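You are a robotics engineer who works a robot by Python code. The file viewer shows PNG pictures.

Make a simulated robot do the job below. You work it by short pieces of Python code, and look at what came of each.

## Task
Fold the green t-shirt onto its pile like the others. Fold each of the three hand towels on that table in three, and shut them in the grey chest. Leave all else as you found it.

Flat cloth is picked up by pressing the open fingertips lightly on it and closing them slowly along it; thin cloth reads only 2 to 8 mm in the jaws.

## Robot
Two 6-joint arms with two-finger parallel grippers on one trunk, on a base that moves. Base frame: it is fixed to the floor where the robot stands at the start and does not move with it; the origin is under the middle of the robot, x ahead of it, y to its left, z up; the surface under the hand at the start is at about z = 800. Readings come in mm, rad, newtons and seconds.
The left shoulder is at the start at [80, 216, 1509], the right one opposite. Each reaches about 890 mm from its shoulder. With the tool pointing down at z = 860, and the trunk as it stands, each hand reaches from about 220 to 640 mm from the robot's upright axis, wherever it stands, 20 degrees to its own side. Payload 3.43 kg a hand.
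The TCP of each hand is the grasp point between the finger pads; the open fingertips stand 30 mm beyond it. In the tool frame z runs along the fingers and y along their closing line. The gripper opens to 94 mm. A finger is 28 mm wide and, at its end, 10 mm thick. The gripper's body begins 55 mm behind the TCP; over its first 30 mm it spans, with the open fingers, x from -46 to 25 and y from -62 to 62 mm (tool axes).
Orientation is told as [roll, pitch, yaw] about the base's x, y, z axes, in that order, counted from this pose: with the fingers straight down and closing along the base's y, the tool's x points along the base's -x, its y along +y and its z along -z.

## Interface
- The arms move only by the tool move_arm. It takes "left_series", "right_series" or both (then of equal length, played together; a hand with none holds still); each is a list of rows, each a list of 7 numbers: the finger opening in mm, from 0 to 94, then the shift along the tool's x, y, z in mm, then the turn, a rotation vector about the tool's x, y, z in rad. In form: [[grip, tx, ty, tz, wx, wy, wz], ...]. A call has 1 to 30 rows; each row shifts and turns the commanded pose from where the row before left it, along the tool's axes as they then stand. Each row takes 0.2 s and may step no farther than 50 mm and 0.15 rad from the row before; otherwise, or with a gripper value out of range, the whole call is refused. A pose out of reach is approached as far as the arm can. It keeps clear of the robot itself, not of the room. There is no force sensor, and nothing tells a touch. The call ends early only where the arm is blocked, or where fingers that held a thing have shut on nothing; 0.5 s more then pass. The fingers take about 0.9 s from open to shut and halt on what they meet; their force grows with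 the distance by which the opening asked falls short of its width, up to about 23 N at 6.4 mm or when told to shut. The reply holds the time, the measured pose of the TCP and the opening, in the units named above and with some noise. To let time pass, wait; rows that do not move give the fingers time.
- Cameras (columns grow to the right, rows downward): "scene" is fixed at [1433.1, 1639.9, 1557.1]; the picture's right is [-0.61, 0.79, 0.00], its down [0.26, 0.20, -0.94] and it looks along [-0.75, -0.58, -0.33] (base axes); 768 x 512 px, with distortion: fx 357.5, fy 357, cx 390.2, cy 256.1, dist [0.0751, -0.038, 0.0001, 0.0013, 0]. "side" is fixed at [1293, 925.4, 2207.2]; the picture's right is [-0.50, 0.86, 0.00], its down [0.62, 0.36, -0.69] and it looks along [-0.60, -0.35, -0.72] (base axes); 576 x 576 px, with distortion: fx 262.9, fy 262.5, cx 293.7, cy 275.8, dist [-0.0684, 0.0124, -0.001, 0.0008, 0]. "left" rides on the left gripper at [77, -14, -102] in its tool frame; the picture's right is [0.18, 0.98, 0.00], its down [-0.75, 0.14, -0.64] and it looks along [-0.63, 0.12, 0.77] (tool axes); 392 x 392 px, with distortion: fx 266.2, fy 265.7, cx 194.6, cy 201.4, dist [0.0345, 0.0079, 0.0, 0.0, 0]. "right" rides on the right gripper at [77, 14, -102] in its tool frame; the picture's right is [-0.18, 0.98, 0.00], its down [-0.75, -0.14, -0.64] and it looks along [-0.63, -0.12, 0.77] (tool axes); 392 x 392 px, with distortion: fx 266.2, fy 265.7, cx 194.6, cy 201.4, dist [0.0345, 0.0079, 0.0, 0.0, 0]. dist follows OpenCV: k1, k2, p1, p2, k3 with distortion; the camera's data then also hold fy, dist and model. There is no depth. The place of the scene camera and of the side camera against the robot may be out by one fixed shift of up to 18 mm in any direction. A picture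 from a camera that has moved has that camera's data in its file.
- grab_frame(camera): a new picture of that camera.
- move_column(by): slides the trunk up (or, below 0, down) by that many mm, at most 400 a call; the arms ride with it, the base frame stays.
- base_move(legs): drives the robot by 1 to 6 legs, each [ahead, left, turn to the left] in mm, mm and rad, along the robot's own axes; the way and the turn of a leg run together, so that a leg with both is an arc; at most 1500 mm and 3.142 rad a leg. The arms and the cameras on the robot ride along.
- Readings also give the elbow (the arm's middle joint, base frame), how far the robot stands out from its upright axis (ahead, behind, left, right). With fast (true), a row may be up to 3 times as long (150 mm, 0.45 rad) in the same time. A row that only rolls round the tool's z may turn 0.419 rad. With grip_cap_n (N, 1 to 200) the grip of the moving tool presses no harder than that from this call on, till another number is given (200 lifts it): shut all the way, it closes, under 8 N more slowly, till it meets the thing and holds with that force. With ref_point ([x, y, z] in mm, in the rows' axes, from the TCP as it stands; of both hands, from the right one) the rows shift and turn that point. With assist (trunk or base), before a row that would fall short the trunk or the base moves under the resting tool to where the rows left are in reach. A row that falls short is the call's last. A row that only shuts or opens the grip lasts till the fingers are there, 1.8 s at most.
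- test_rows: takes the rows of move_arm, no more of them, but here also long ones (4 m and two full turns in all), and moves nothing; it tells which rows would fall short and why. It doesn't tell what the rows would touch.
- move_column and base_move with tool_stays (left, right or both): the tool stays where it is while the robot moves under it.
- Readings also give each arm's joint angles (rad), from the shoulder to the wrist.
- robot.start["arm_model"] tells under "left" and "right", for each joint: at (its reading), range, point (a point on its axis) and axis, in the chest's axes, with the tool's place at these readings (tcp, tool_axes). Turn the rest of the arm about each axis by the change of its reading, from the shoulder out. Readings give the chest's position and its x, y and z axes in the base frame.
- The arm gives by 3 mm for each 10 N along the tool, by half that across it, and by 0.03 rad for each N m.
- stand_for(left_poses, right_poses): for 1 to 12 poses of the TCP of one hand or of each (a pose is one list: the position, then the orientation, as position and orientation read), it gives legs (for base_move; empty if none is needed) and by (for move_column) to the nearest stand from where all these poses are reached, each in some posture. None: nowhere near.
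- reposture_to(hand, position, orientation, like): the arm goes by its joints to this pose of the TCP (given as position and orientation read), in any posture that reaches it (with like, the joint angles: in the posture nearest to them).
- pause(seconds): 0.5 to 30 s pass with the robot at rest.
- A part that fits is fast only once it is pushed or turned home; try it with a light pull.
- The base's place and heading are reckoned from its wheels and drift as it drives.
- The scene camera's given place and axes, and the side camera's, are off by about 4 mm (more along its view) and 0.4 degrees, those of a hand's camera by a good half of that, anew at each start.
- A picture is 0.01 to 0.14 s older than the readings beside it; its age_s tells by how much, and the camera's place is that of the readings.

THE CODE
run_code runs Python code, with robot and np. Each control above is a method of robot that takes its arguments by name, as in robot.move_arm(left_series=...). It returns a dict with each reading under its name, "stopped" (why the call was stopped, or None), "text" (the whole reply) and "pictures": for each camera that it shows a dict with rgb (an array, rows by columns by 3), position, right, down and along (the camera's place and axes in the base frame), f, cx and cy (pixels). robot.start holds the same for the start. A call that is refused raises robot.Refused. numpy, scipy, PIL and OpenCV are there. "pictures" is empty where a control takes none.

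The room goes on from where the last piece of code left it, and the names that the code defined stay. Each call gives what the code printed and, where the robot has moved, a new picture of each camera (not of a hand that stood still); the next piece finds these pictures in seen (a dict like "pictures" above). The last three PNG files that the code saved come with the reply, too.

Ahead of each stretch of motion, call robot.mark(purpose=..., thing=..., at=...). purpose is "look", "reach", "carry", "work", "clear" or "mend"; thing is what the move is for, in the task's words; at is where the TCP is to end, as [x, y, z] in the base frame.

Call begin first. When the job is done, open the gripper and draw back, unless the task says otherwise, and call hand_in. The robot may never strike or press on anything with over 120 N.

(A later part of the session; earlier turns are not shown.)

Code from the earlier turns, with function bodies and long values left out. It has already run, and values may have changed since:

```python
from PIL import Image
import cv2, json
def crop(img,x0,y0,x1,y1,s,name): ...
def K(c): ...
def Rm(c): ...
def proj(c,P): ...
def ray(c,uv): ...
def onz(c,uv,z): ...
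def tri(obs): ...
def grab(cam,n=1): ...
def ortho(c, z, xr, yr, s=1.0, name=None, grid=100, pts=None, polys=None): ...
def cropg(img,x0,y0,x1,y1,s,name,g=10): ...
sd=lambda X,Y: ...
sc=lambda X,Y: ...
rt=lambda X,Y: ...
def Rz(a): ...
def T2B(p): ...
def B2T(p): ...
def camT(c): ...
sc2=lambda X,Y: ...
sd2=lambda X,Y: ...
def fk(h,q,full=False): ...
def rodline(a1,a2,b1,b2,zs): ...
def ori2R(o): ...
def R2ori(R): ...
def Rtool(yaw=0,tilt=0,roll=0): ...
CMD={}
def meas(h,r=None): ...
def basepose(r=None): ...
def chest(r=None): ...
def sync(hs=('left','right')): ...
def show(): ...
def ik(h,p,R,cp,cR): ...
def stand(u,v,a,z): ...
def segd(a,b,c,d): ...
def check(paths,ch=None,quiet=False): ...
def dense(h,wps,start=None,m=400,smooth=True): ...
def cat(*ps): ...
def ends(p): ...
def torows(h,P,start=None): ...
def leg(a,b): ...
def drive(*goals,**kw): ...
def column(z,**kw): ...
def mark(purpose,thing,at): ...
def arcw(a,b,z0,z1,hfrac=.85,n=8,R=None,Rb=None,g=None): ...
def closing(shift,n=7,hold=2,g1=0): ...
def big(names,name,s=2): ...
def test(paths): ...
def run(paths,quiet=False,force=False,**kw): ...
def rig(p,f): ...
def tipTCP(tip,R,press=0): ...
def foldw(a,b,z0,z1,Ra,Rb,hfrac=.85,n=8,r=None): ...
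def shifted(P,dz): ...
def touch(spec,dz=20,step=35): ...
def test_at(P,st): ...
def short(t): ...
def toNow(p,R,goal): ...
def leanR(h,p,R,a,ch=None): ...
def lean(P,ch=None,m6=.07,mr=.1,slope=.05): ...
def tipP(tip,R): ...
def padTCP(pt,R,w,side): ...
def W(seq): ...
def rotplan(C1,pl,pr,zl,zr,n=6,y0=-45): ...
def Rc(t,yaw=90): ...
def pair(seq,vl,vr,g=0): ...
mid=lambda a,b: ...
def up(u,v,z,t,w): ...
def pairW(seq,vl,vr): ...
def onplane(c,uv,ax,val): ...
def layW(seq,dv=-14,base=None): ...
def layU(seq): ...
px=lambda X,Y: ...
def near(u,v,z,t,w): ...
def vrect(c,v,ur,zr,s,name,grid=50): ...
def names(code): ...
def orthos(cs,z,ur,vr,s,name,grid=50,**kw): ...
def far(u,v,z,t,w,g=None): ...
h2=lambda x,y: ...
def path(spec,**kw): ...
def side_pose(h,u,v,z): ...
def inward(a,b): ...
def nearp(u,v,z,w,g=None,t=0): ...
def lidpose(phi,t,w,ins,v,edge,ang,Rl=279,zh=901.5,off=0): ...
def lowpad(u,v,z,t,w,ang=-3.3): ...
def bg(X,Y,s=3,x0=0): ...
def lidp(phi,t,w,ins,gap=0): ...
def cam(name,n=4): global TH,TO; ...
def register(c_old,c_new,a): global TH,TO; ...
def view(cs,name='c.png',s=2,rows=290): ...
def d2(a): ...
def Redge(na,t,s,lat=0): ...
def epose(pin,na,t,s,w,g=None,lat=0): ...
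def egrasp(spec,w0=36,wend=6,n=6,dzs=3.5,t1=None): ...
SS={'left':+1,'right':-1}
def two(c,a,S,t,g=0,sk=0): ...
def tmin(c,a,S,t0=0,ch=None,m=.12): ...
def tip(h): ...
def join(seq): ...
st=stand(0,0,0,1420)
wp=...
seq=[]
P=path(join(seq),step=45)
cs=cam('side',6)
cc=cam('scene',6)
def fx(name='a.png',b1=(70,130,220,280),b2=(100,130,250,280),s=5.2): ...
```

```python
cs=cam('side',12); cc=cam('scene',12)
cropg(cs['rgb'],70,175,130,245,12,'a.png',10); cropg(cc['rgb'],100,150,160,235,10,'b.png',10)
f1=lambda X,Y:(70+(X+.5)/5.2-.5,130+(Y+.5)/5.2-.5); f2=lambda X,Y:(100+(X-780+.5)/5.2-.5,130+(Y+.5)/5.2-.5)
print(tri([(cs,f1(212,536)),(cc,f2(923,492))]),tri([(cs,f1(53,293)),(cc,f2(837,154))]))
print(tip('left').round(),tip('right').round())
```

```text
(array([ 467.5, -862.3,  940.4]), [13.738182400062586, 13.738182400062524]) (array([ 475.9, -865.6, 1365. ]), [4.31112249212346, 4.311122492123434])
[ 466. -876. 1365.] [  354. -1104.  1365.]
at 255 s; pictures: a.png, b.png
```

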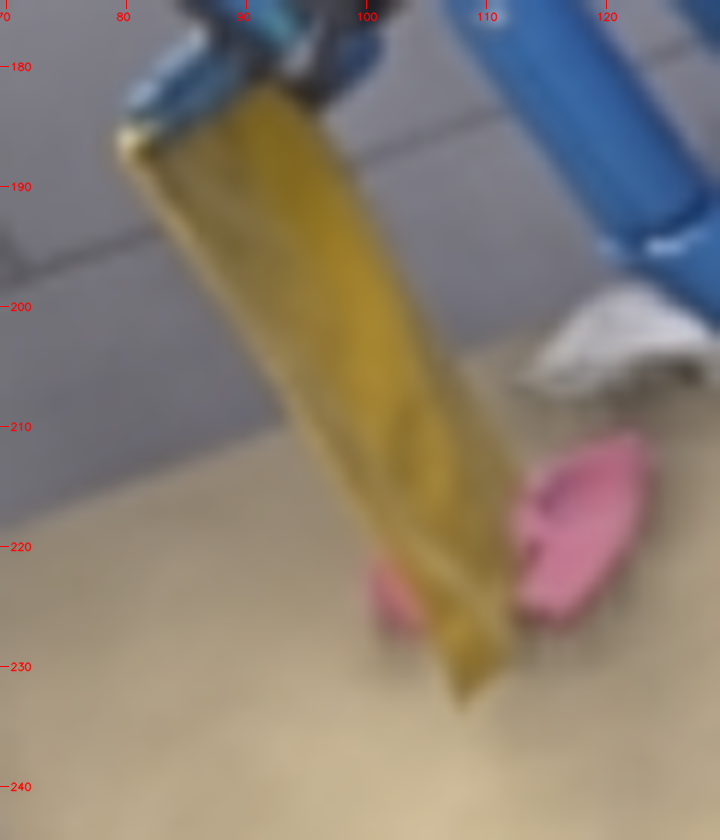

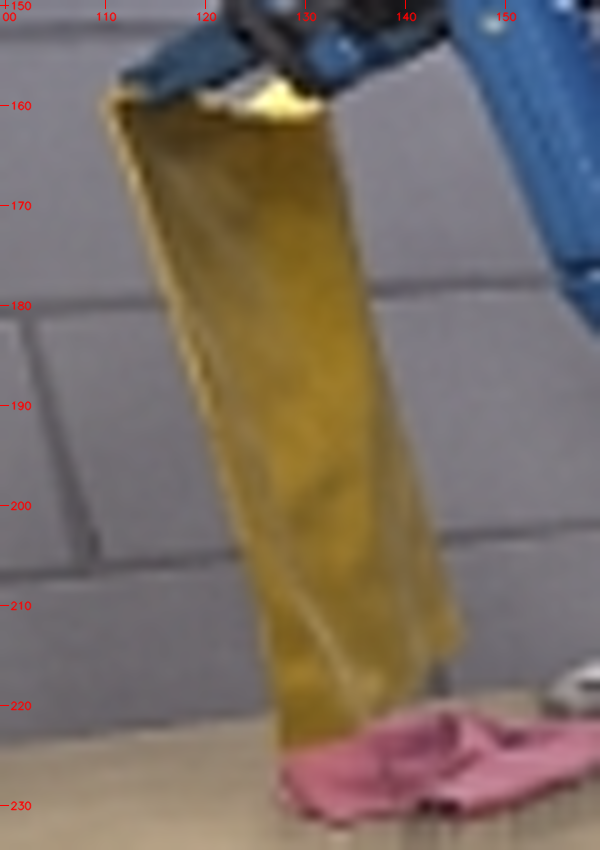

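```python
print(tri([(cs,(108,233.3)),(cc,(127.5,224.5))]))
mark('carry','yellow hand towel',(500,-780,1260))
drive((-207,-790,0)); sync()
print(tip('left').round(),tip('right').round())
VC=-780
wp=[((500,VC+30,1300),256),((520,VC,1250),257),((455,VC,1205),257),((385,VC,1152),257),((290,VC,1065),257),((195,VC,975),257)]
seq=[]
for c,S in wp:
    t=tmin(c,0,S,t0=30,m=.13); print(c,t); seq.append(two(c,0,S,t))
P=path(join(seq),step=32)
print(short(test(P)),check(P,quiet=True),len(P['left']))
```

```text
(array([ 475.1, -885.2,  932.2]), [4.217133450047892, 4.217133450047894])
t 256.8 stopped None base [-206.3 -783.9] -0.3 chest z 1420.2
  left [ 405.4 -548.5 1378.2] rpy [ 64.2   0.2 -88.3] w 2.6 err [0. 0. 0.] q [0.06, 0.68, 0.0, 2.29, 0.02, -1.84, -1.58]
  right [ 413.6 -803.3 1378.4] rpy [-64.    0.   91.9] w 5.9 err [0. 0. 0.] q [-0.5, 0.74, 0.0, 2.08, -0.42, -1.74, -1.43]
[ 432. -548. 1365.] [ 441. -802. 1365.]
(500, -750, 1300) 48.0
(520, -780, 1250) 38.0
(455, -780, 1205) 40.0
(385, -780, 1152) 40.0
(290, -780, 1065) 32.0
(195, -780, 975) 30.0
ok {'left': 0.14, 'right': 0.14, 'gap': np.float64(255.09362736252336)} 20
at 257 s; pictures: scene, right, left, side
```

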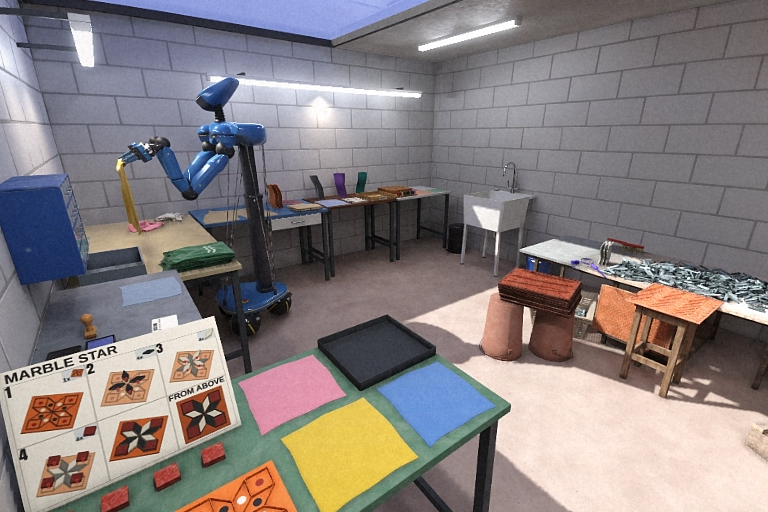

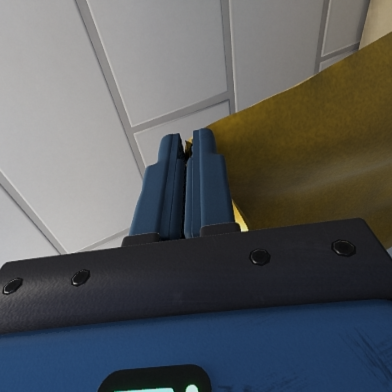

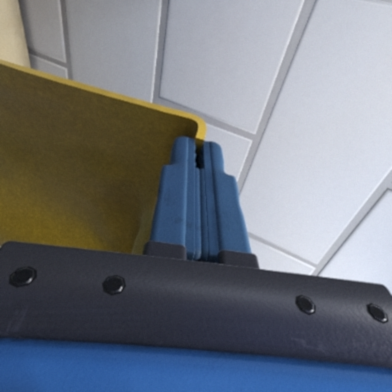

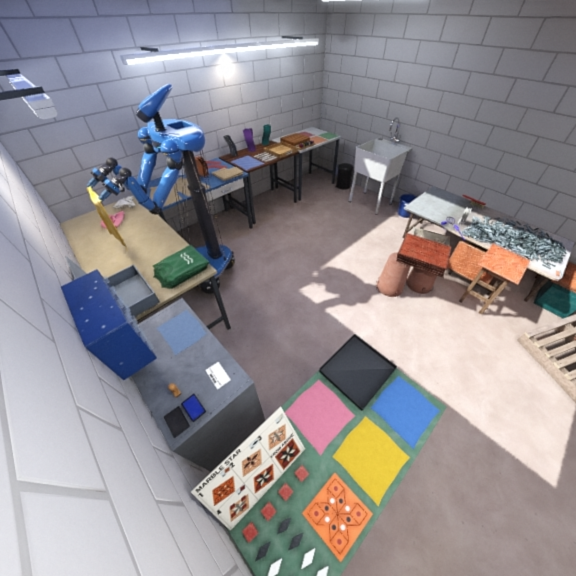

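```python
mark('work','yellow hand towel',P['left'][-1][0]); run(P)
cs=cam('side',8); cc=cam('scene',8); cL=cam('left',4); cR=cam('right',4)
fx(b1=(80,160,210,290),b2=(100,160,230,290),s=6)
orthos([cL,cR],804,(50,600),(-1000,-560),1.6,'b.png',50)
view([cL,cR])
```

```text
t 261.3 stopped None base [-206.2 -783.8] -0.3 chest z 1420.2
  left [ 179.8 -651.8 1001. ] rpy [ 30.3  -0.1 -89.9] w 2.6 err [-0.2 -0.3  0. ] q [-0.37, -0.32, 0.0, 2.37, -0.18, -1.55, -1.24]
  right [ 179.4 -907.9 1001.3] rpy [-30.1   0.2  90. ] w 5.9 err [-0.6  0.6  0.3] q [-0.44, -0.3, 0.0, 2.36, -0.22, -1.57, -1.19]
at 262 s; pictures: scene, right, left, side, a.png, b.png, c.png
```

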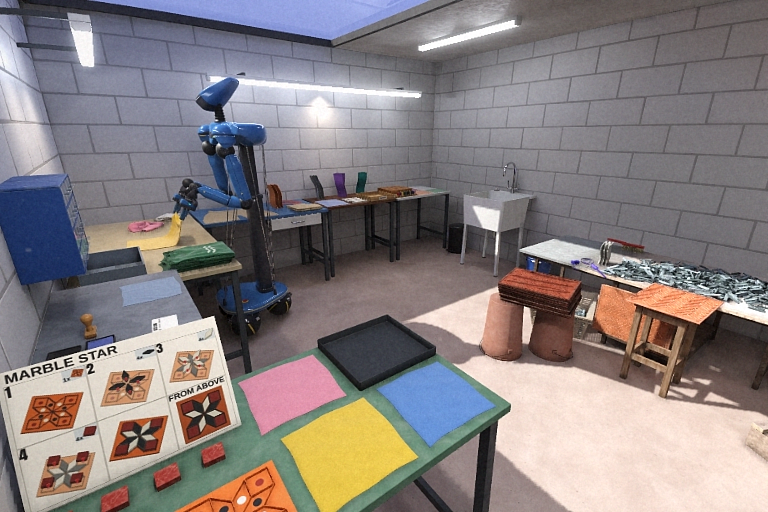

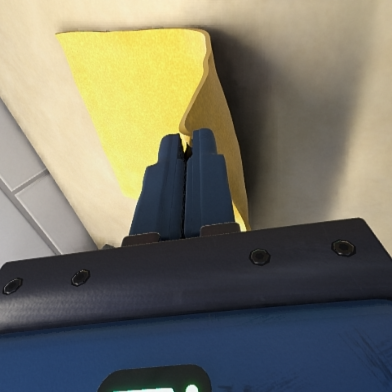

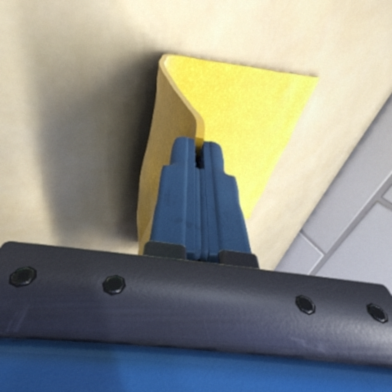

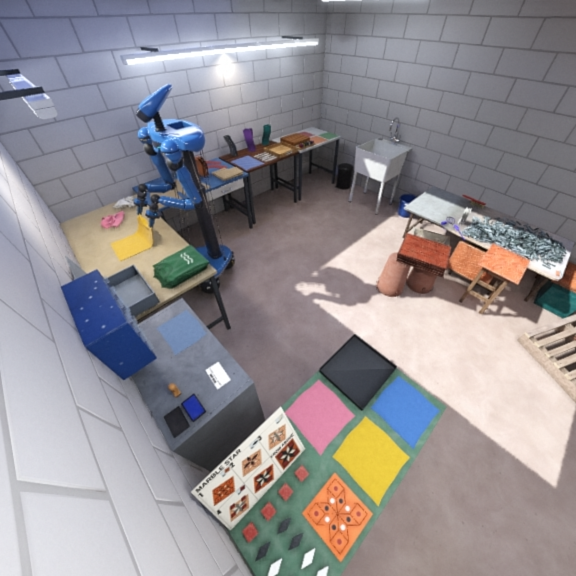

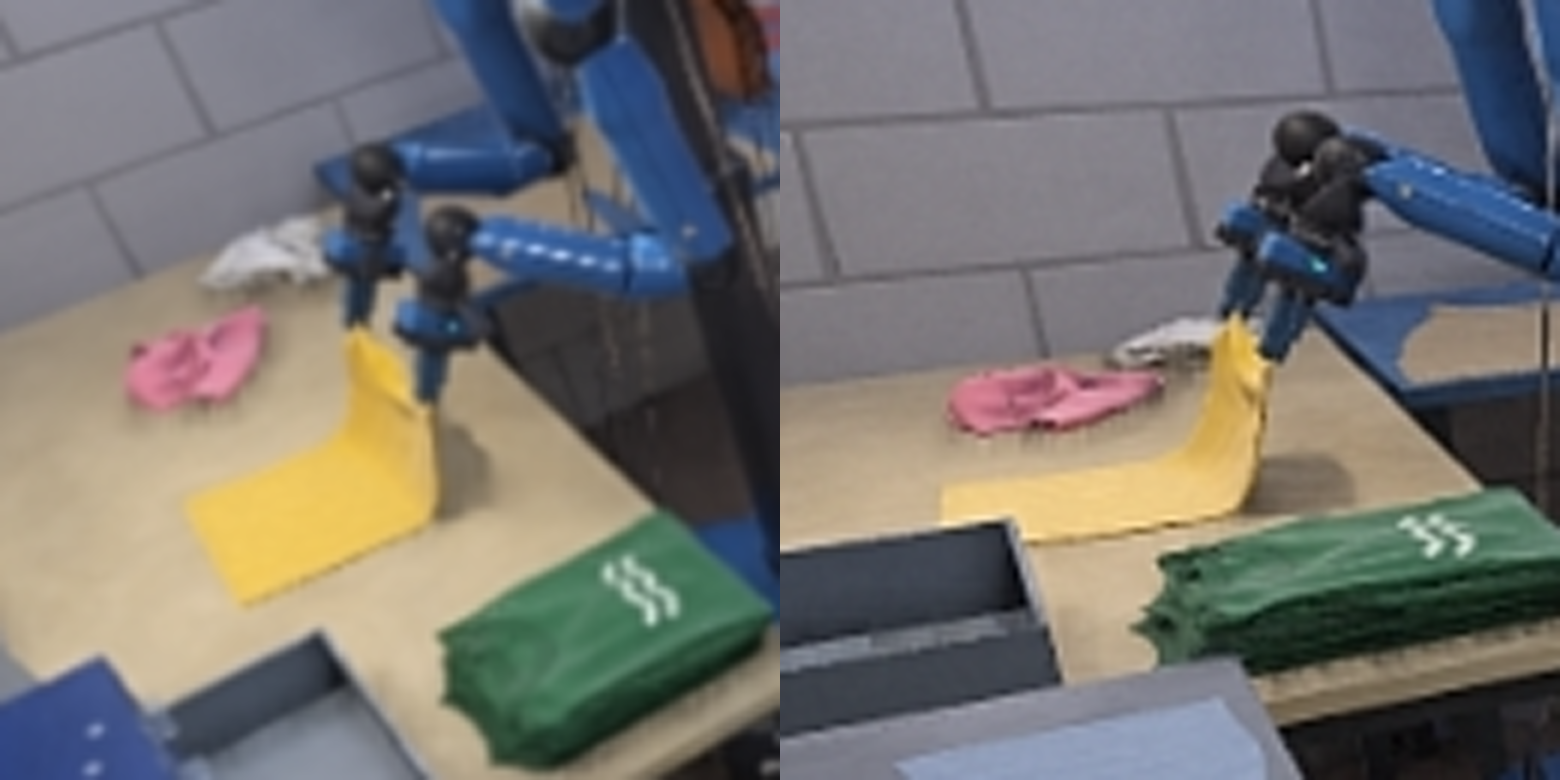

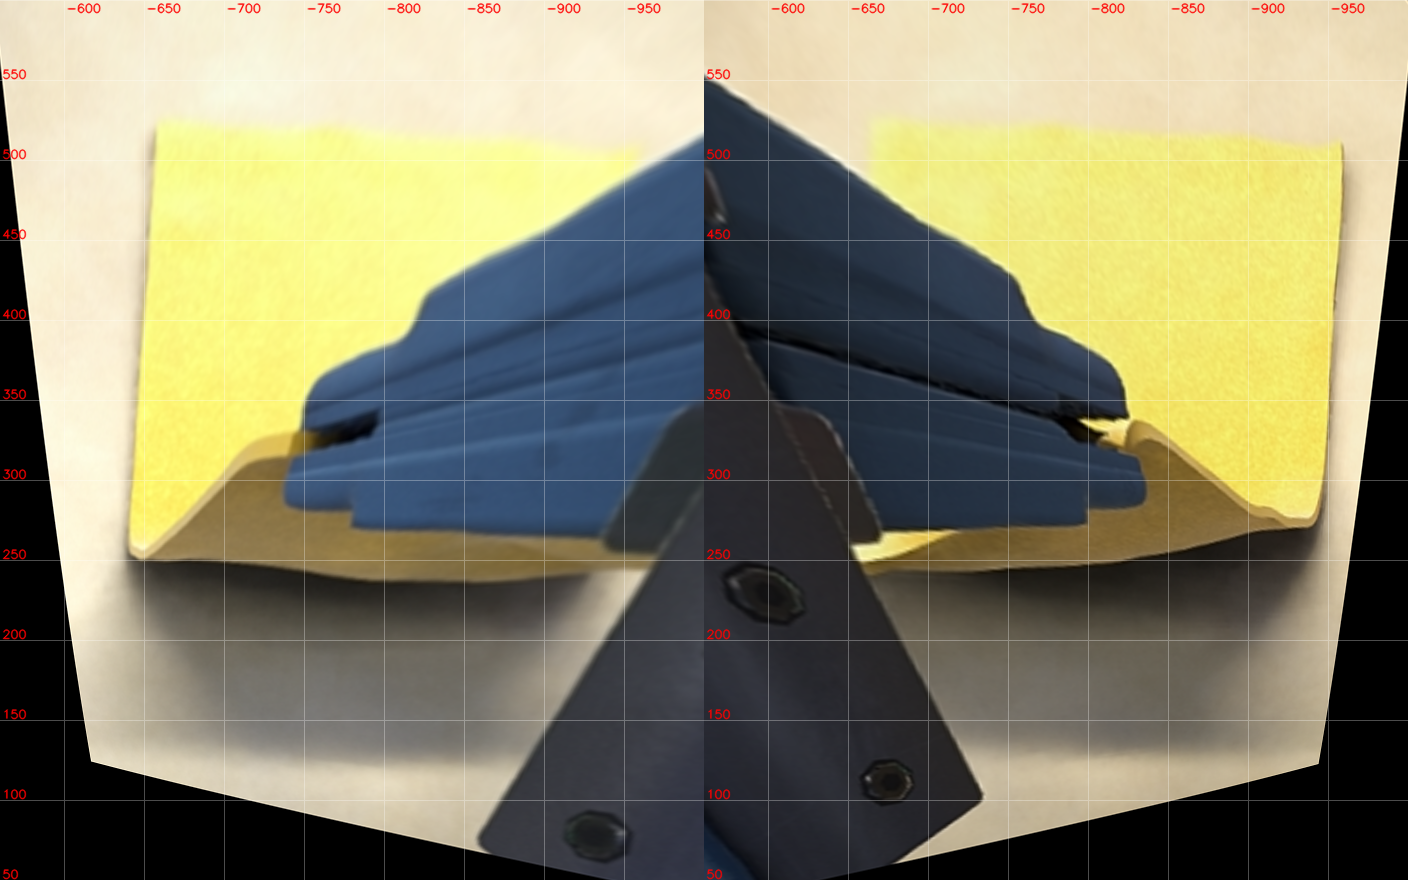

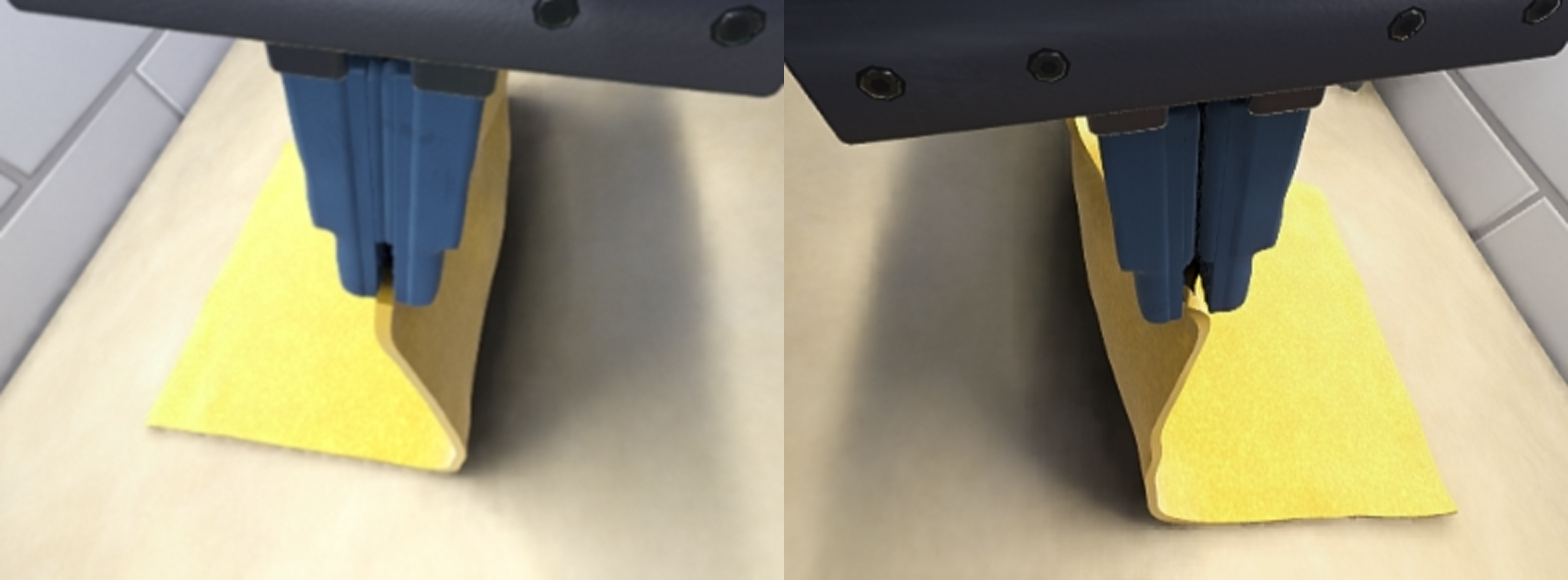

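```python
b=basepose(); print(b)
mark('work','yellow hand towel',CMD['left'][0]+[-125,0,0])
drive((b[0]-128,b[1],0)); sync()
cL=cam('left',4); cR=cam('right',4)
print(tip('left').round(1),tip('right').round(1))
orthos([cL,cR],804,(-50,500),(-1000,-560),1.6,'b.png',50)
view([cL,cR])
```

```text
[-206.2 -783.8   -0. ]
t 263.4 stopped None base [-335.7 -789.5] 0.6 chest z 1420.2
  left [  51.4 -649.  1001.3] rpy [ 30.1  -0.2 -89.6] w 2.6 err [0. 0. 0.] q [-0.36, -0.32, 0.0, 2.37, -0.18, -1.56, -1.25]
  right [  52.4 -905.8 1001.7] rpy [-30.1   0.2  90.4] w 5.9 err [0. 0. 0.] q [-0.44, -0.3, 0.0, 2.35, -0.22, -1.58, -1.19]
[  66.4 -648.9  975.3] [  67.4 -905.8  975.7]
at 264 s; pictures: scene, right, left, side, b.png, c.png
```

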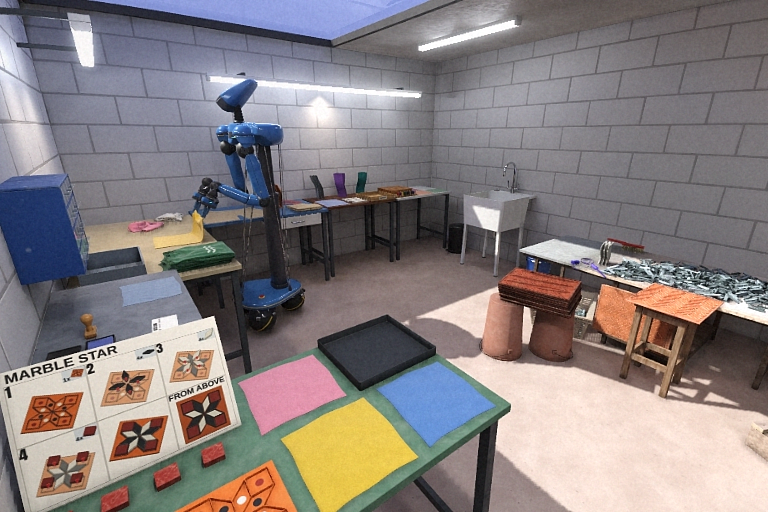

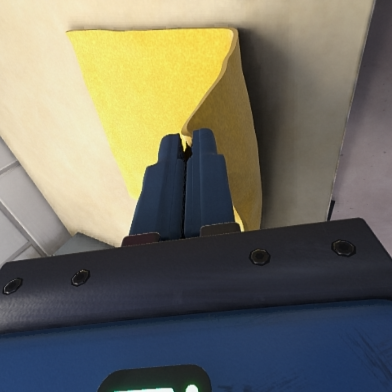

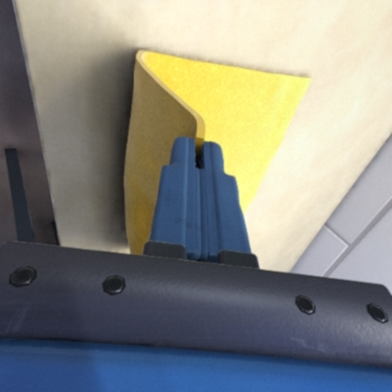

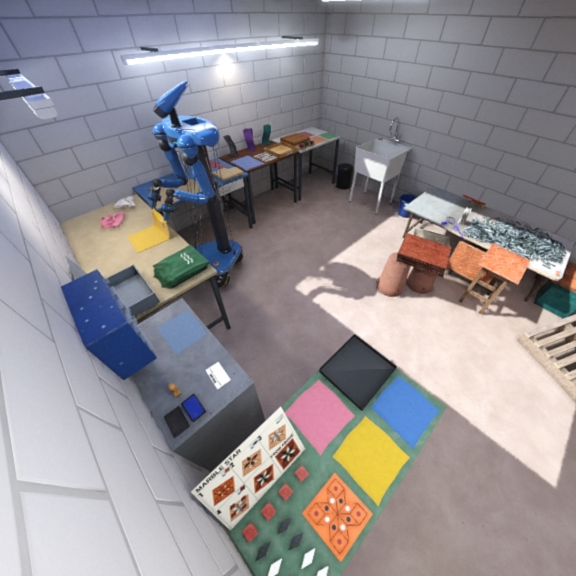

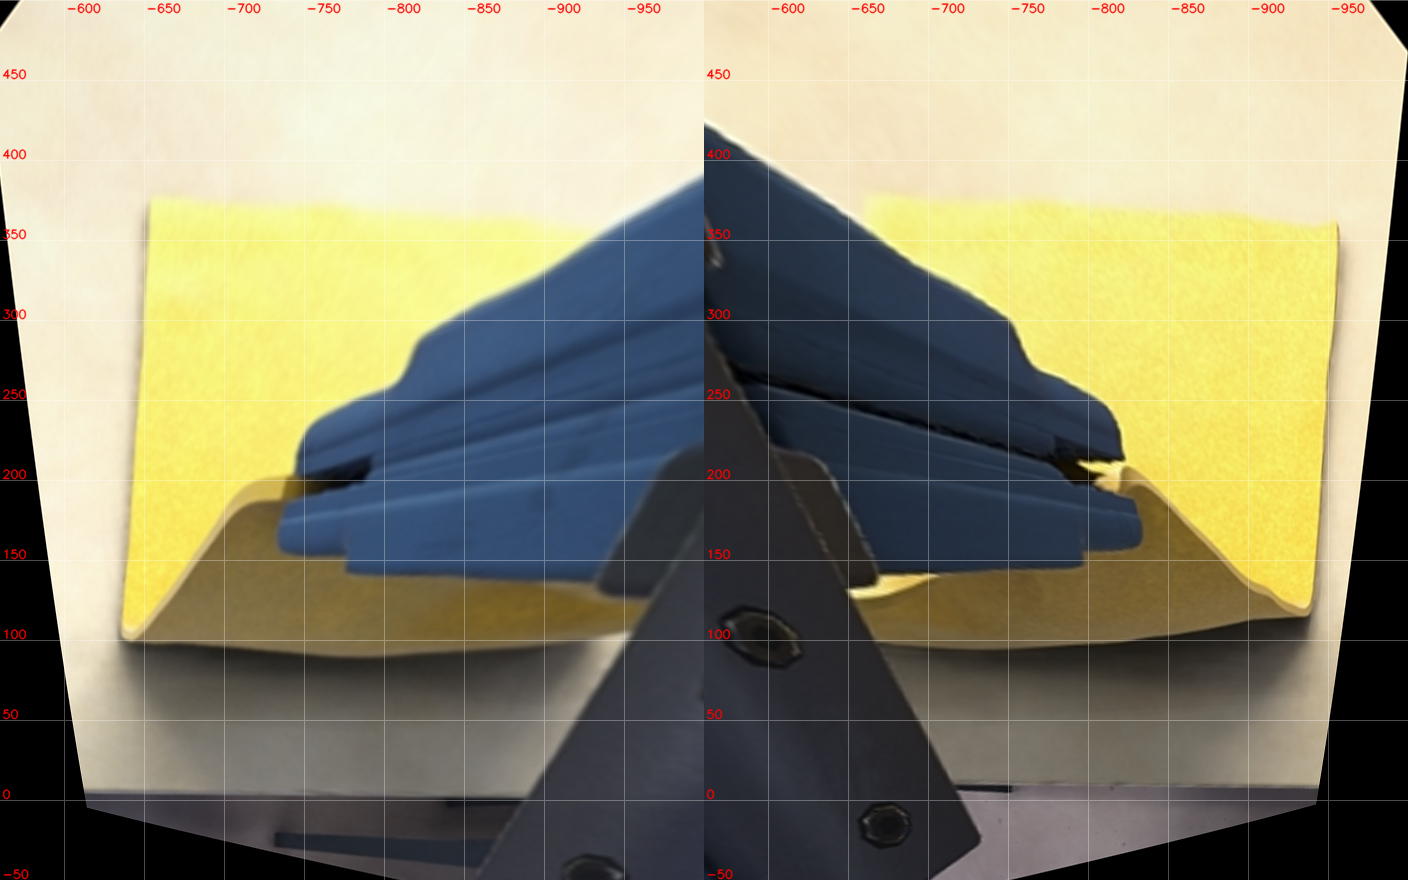

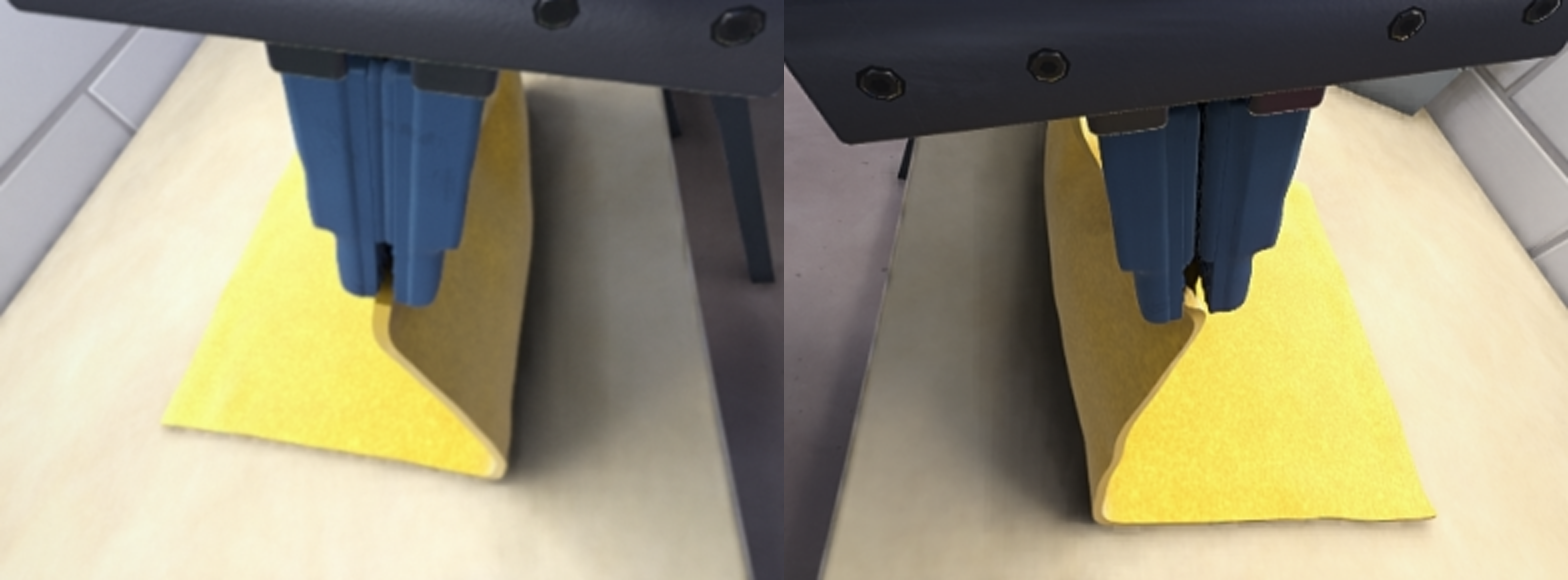

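```python
def twf(F,a):
    F=np.r_[F[:2],0.]; return lambda s,h,lat=0: F-s*d2(a)+lat*d2(a+90)+[0,0,800+h]
def release(c,a,S,t,side,w=24,up=40,fwd=14):
    """open with the pad that lies on top fixed; side=+1: the cuff falls toward a, -1: away from a"""
    O={h:[] for h in SS}; U={}
    for h,k in (('left',1),('right',-1)):
        pt=np.array(c,float)+k*S/2*d2(a+90)-side*2.5*d2(a)
        def ps(p,t,w,g):
            R=Redge(a,t,SS[h]); return (p-30*R[:,2]+side*SS[h]*R[:,1]*w/2,R,g)
        O[h]=[ps(pt+[0,0,1],t*.85,8,14),ps(pt+[0,0,3],t*.7,17,w),ps(pt+[0,0,4],t*.6,w,w)]
        U[h]=[ps(pt+side*fwd*.6*d2(a)+[0,0,9],t*.5,w,w),ps(pt+side*fwd*d2(a)+[0,0,up],t*.3,w,w+6)]
    return cat(O,path(U,starts=ends(O),step=22))
a=-3.5; Q=twf((367.5,-804.5),a)
wp=[(303,140,4,-1.5,22),(280,112,0,-3,10),(248,85,-3,a,-2),(218,52,-5,a,-13),(199,28,-5,a,-19),(192,16,-5,a,-20)]
P=path(join([two(Q(s,h,l),aa,258,t) for s,h,l,aa,t in wp]),step=24)
Pr=release(Q(192,16,-5),a,258,-20,+1)
print(short(test(cat(P,Pr))),check(cat(P,Pr),quiet=True),len(P['left']))
mark('work','yellow hand towel',P['left'][-1][0]); run(P)
cL=cam('left',4); cR=cam('right',4)
orthos([cL,cR],806,(0,450),(-1000,-560),1.6,'b.png',50)
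view([cL,cR]); cs=cam('side',8); cc=cam('scene',8); fx(b1=(100,190,200,290),b2=(130,180,230,280),s=7.8)
```

```text
ok {'left': 0.11, 'right': 0.1, 'gap': np.float64(257.2335256754544)} 11
t 266.7 stopped None base [-335.3 -789.5] 0.6 chest z 1420.2
  left [ 194.6 -670.   844.5] rpy [-20.    0.1 -93.4] w 2.6 err [ 1.  -0.3  0.3] q [-0.2, 0.57, 0.0, 0.81, 0.04, -1.72, -1.44]
  right [ 178.6 -927.3  843.9] rpy [19.8 -0.1 86.6] w 5.9 err [ 0.7 -0.2 -0.3] q [-0.14, 0.47, 0.0, 0.97, 0.07, -1.78, -1.37]
at 267 s; pictures: scene, right, left, side, b.png, c.png, a.png
```

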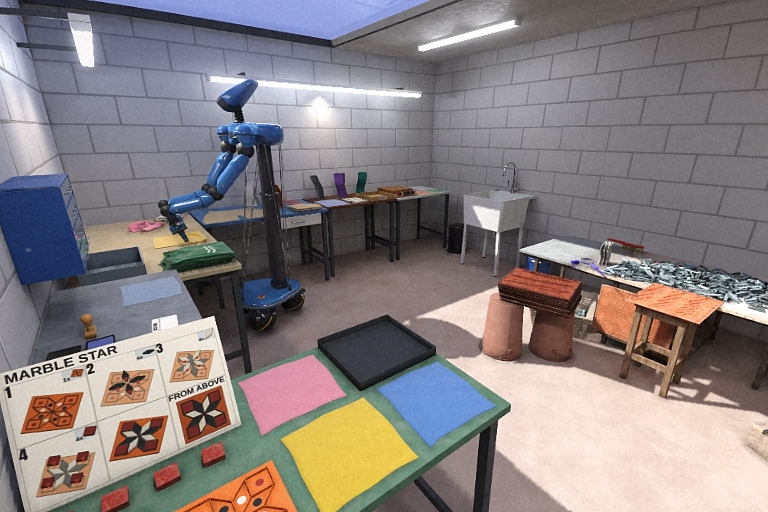

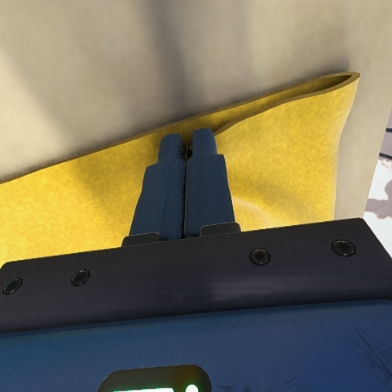

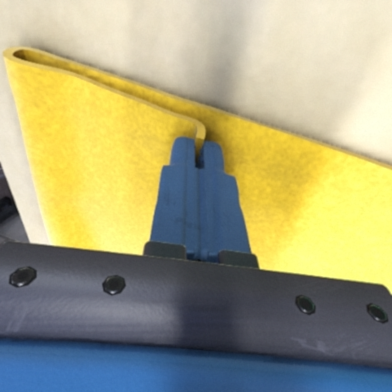

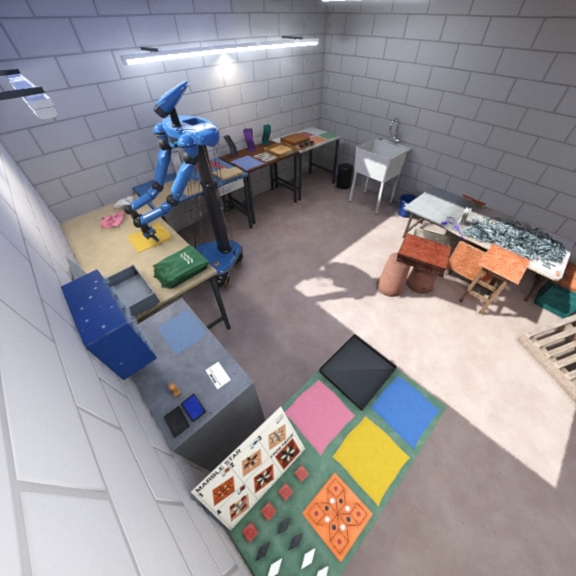

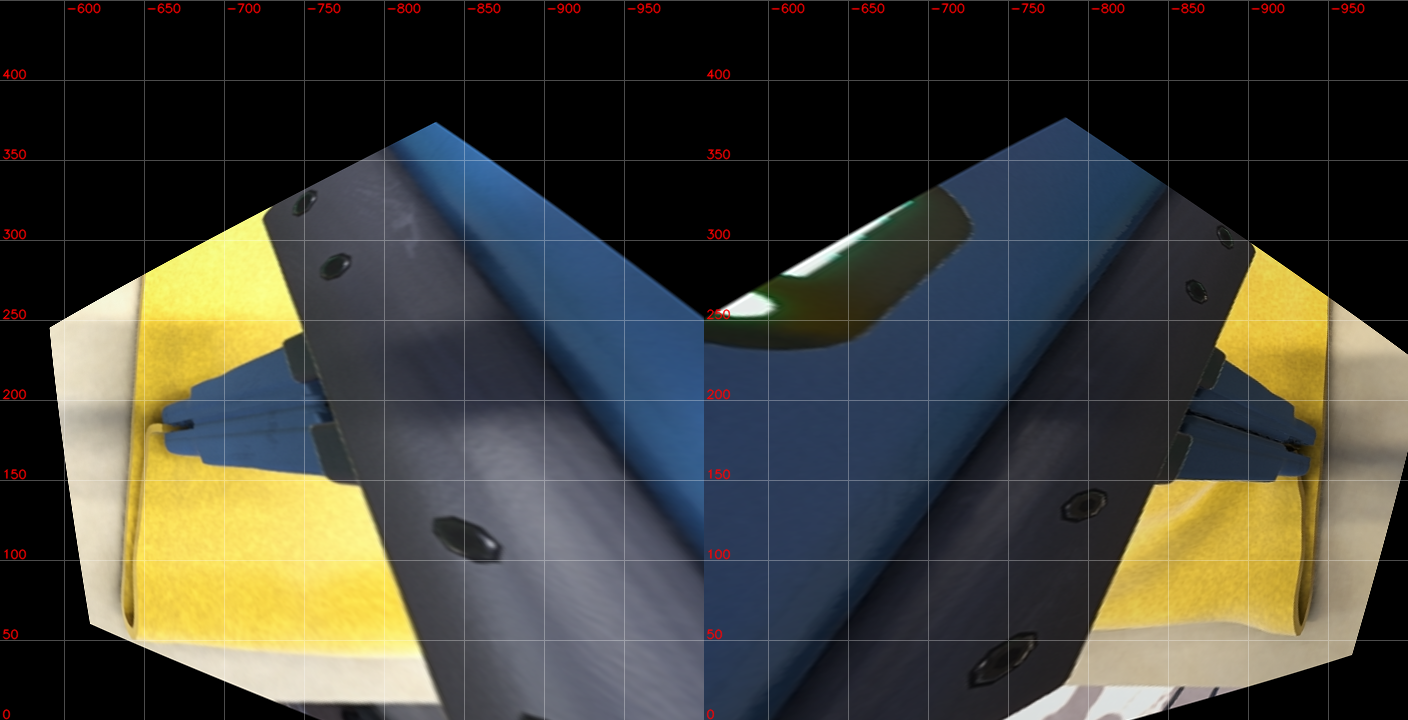

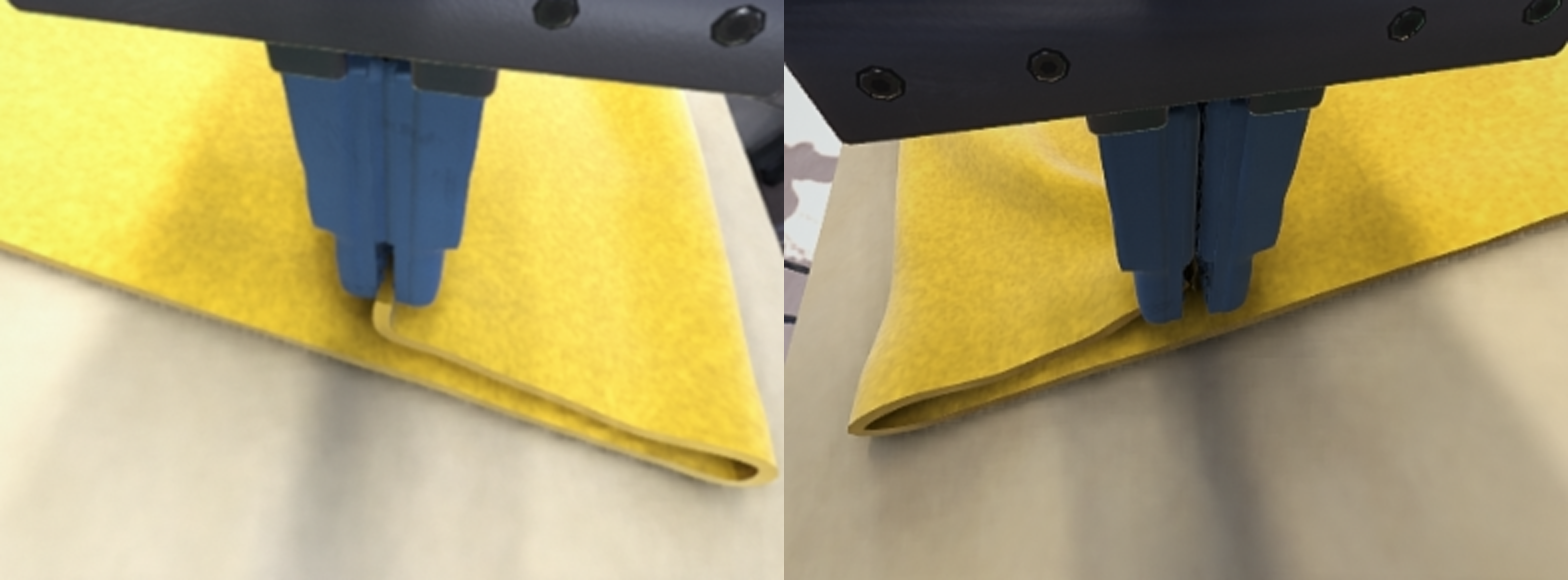

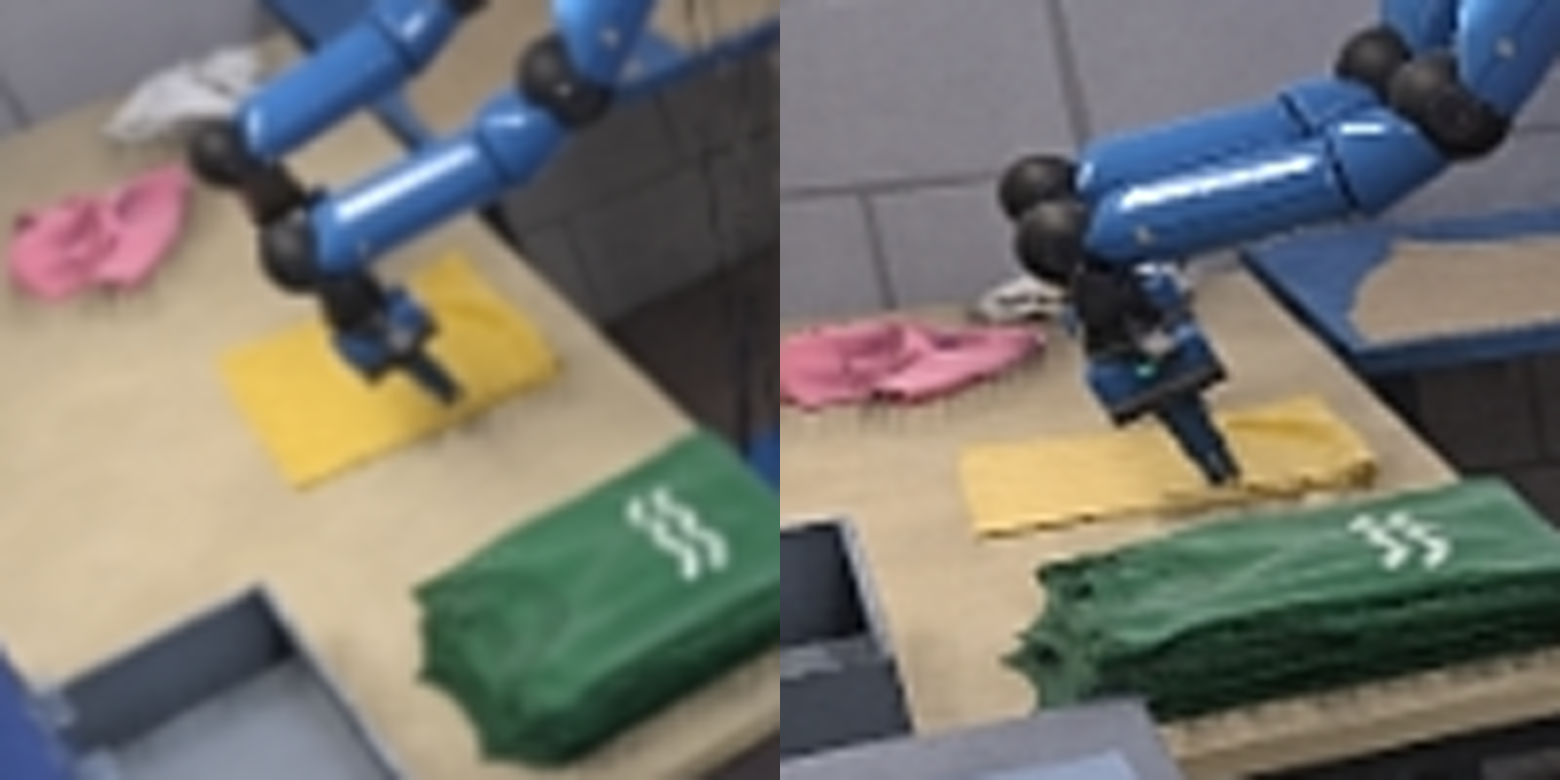

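```python
mark('clear','yellow hand towel',Pr['left'][-1][0]); 
Pu=path(join([two(Q(165,95,0),a,262,-4,36)]),starts=ends(Pr),step=30)
run(cat(Pr,Pu))
cL=cam('left',4); cR=cam('right',4)
orthos([cL,cR],808,(0,450),(-1000,-560),1.6,'b.png',50)
view([cL,cR]); cs=cam('side',8); cc=cam('scene',8); fx(b1=(100,190,200,290),b2=(130,180,230,280),s=7.8)
```

```text
t 268.5 stopped None base [-335.2 -789.5] 0.6 chest z 1420.1
  left [ 213.6 -663.3  924.5] rpy [ -4.3   0.1 -93.4] w 35.6 err [ 0.7  0.5 -0.4] q [-0.19, 0.4, 0.0, 1.38, 0.01, -1.85, -1.44]
  right [ 198.  -924.9  924.7] rpy [ 4.2 -0.2 86.6] w 35.6 err [ 1.1  0.4 -0.2] q [-0.16, 0.34, 0.0, 1.47, 0.02, -1.88, -1.34]
at 269 s; pictures: scene, right, left, side, b.png, c.png, a.png
```

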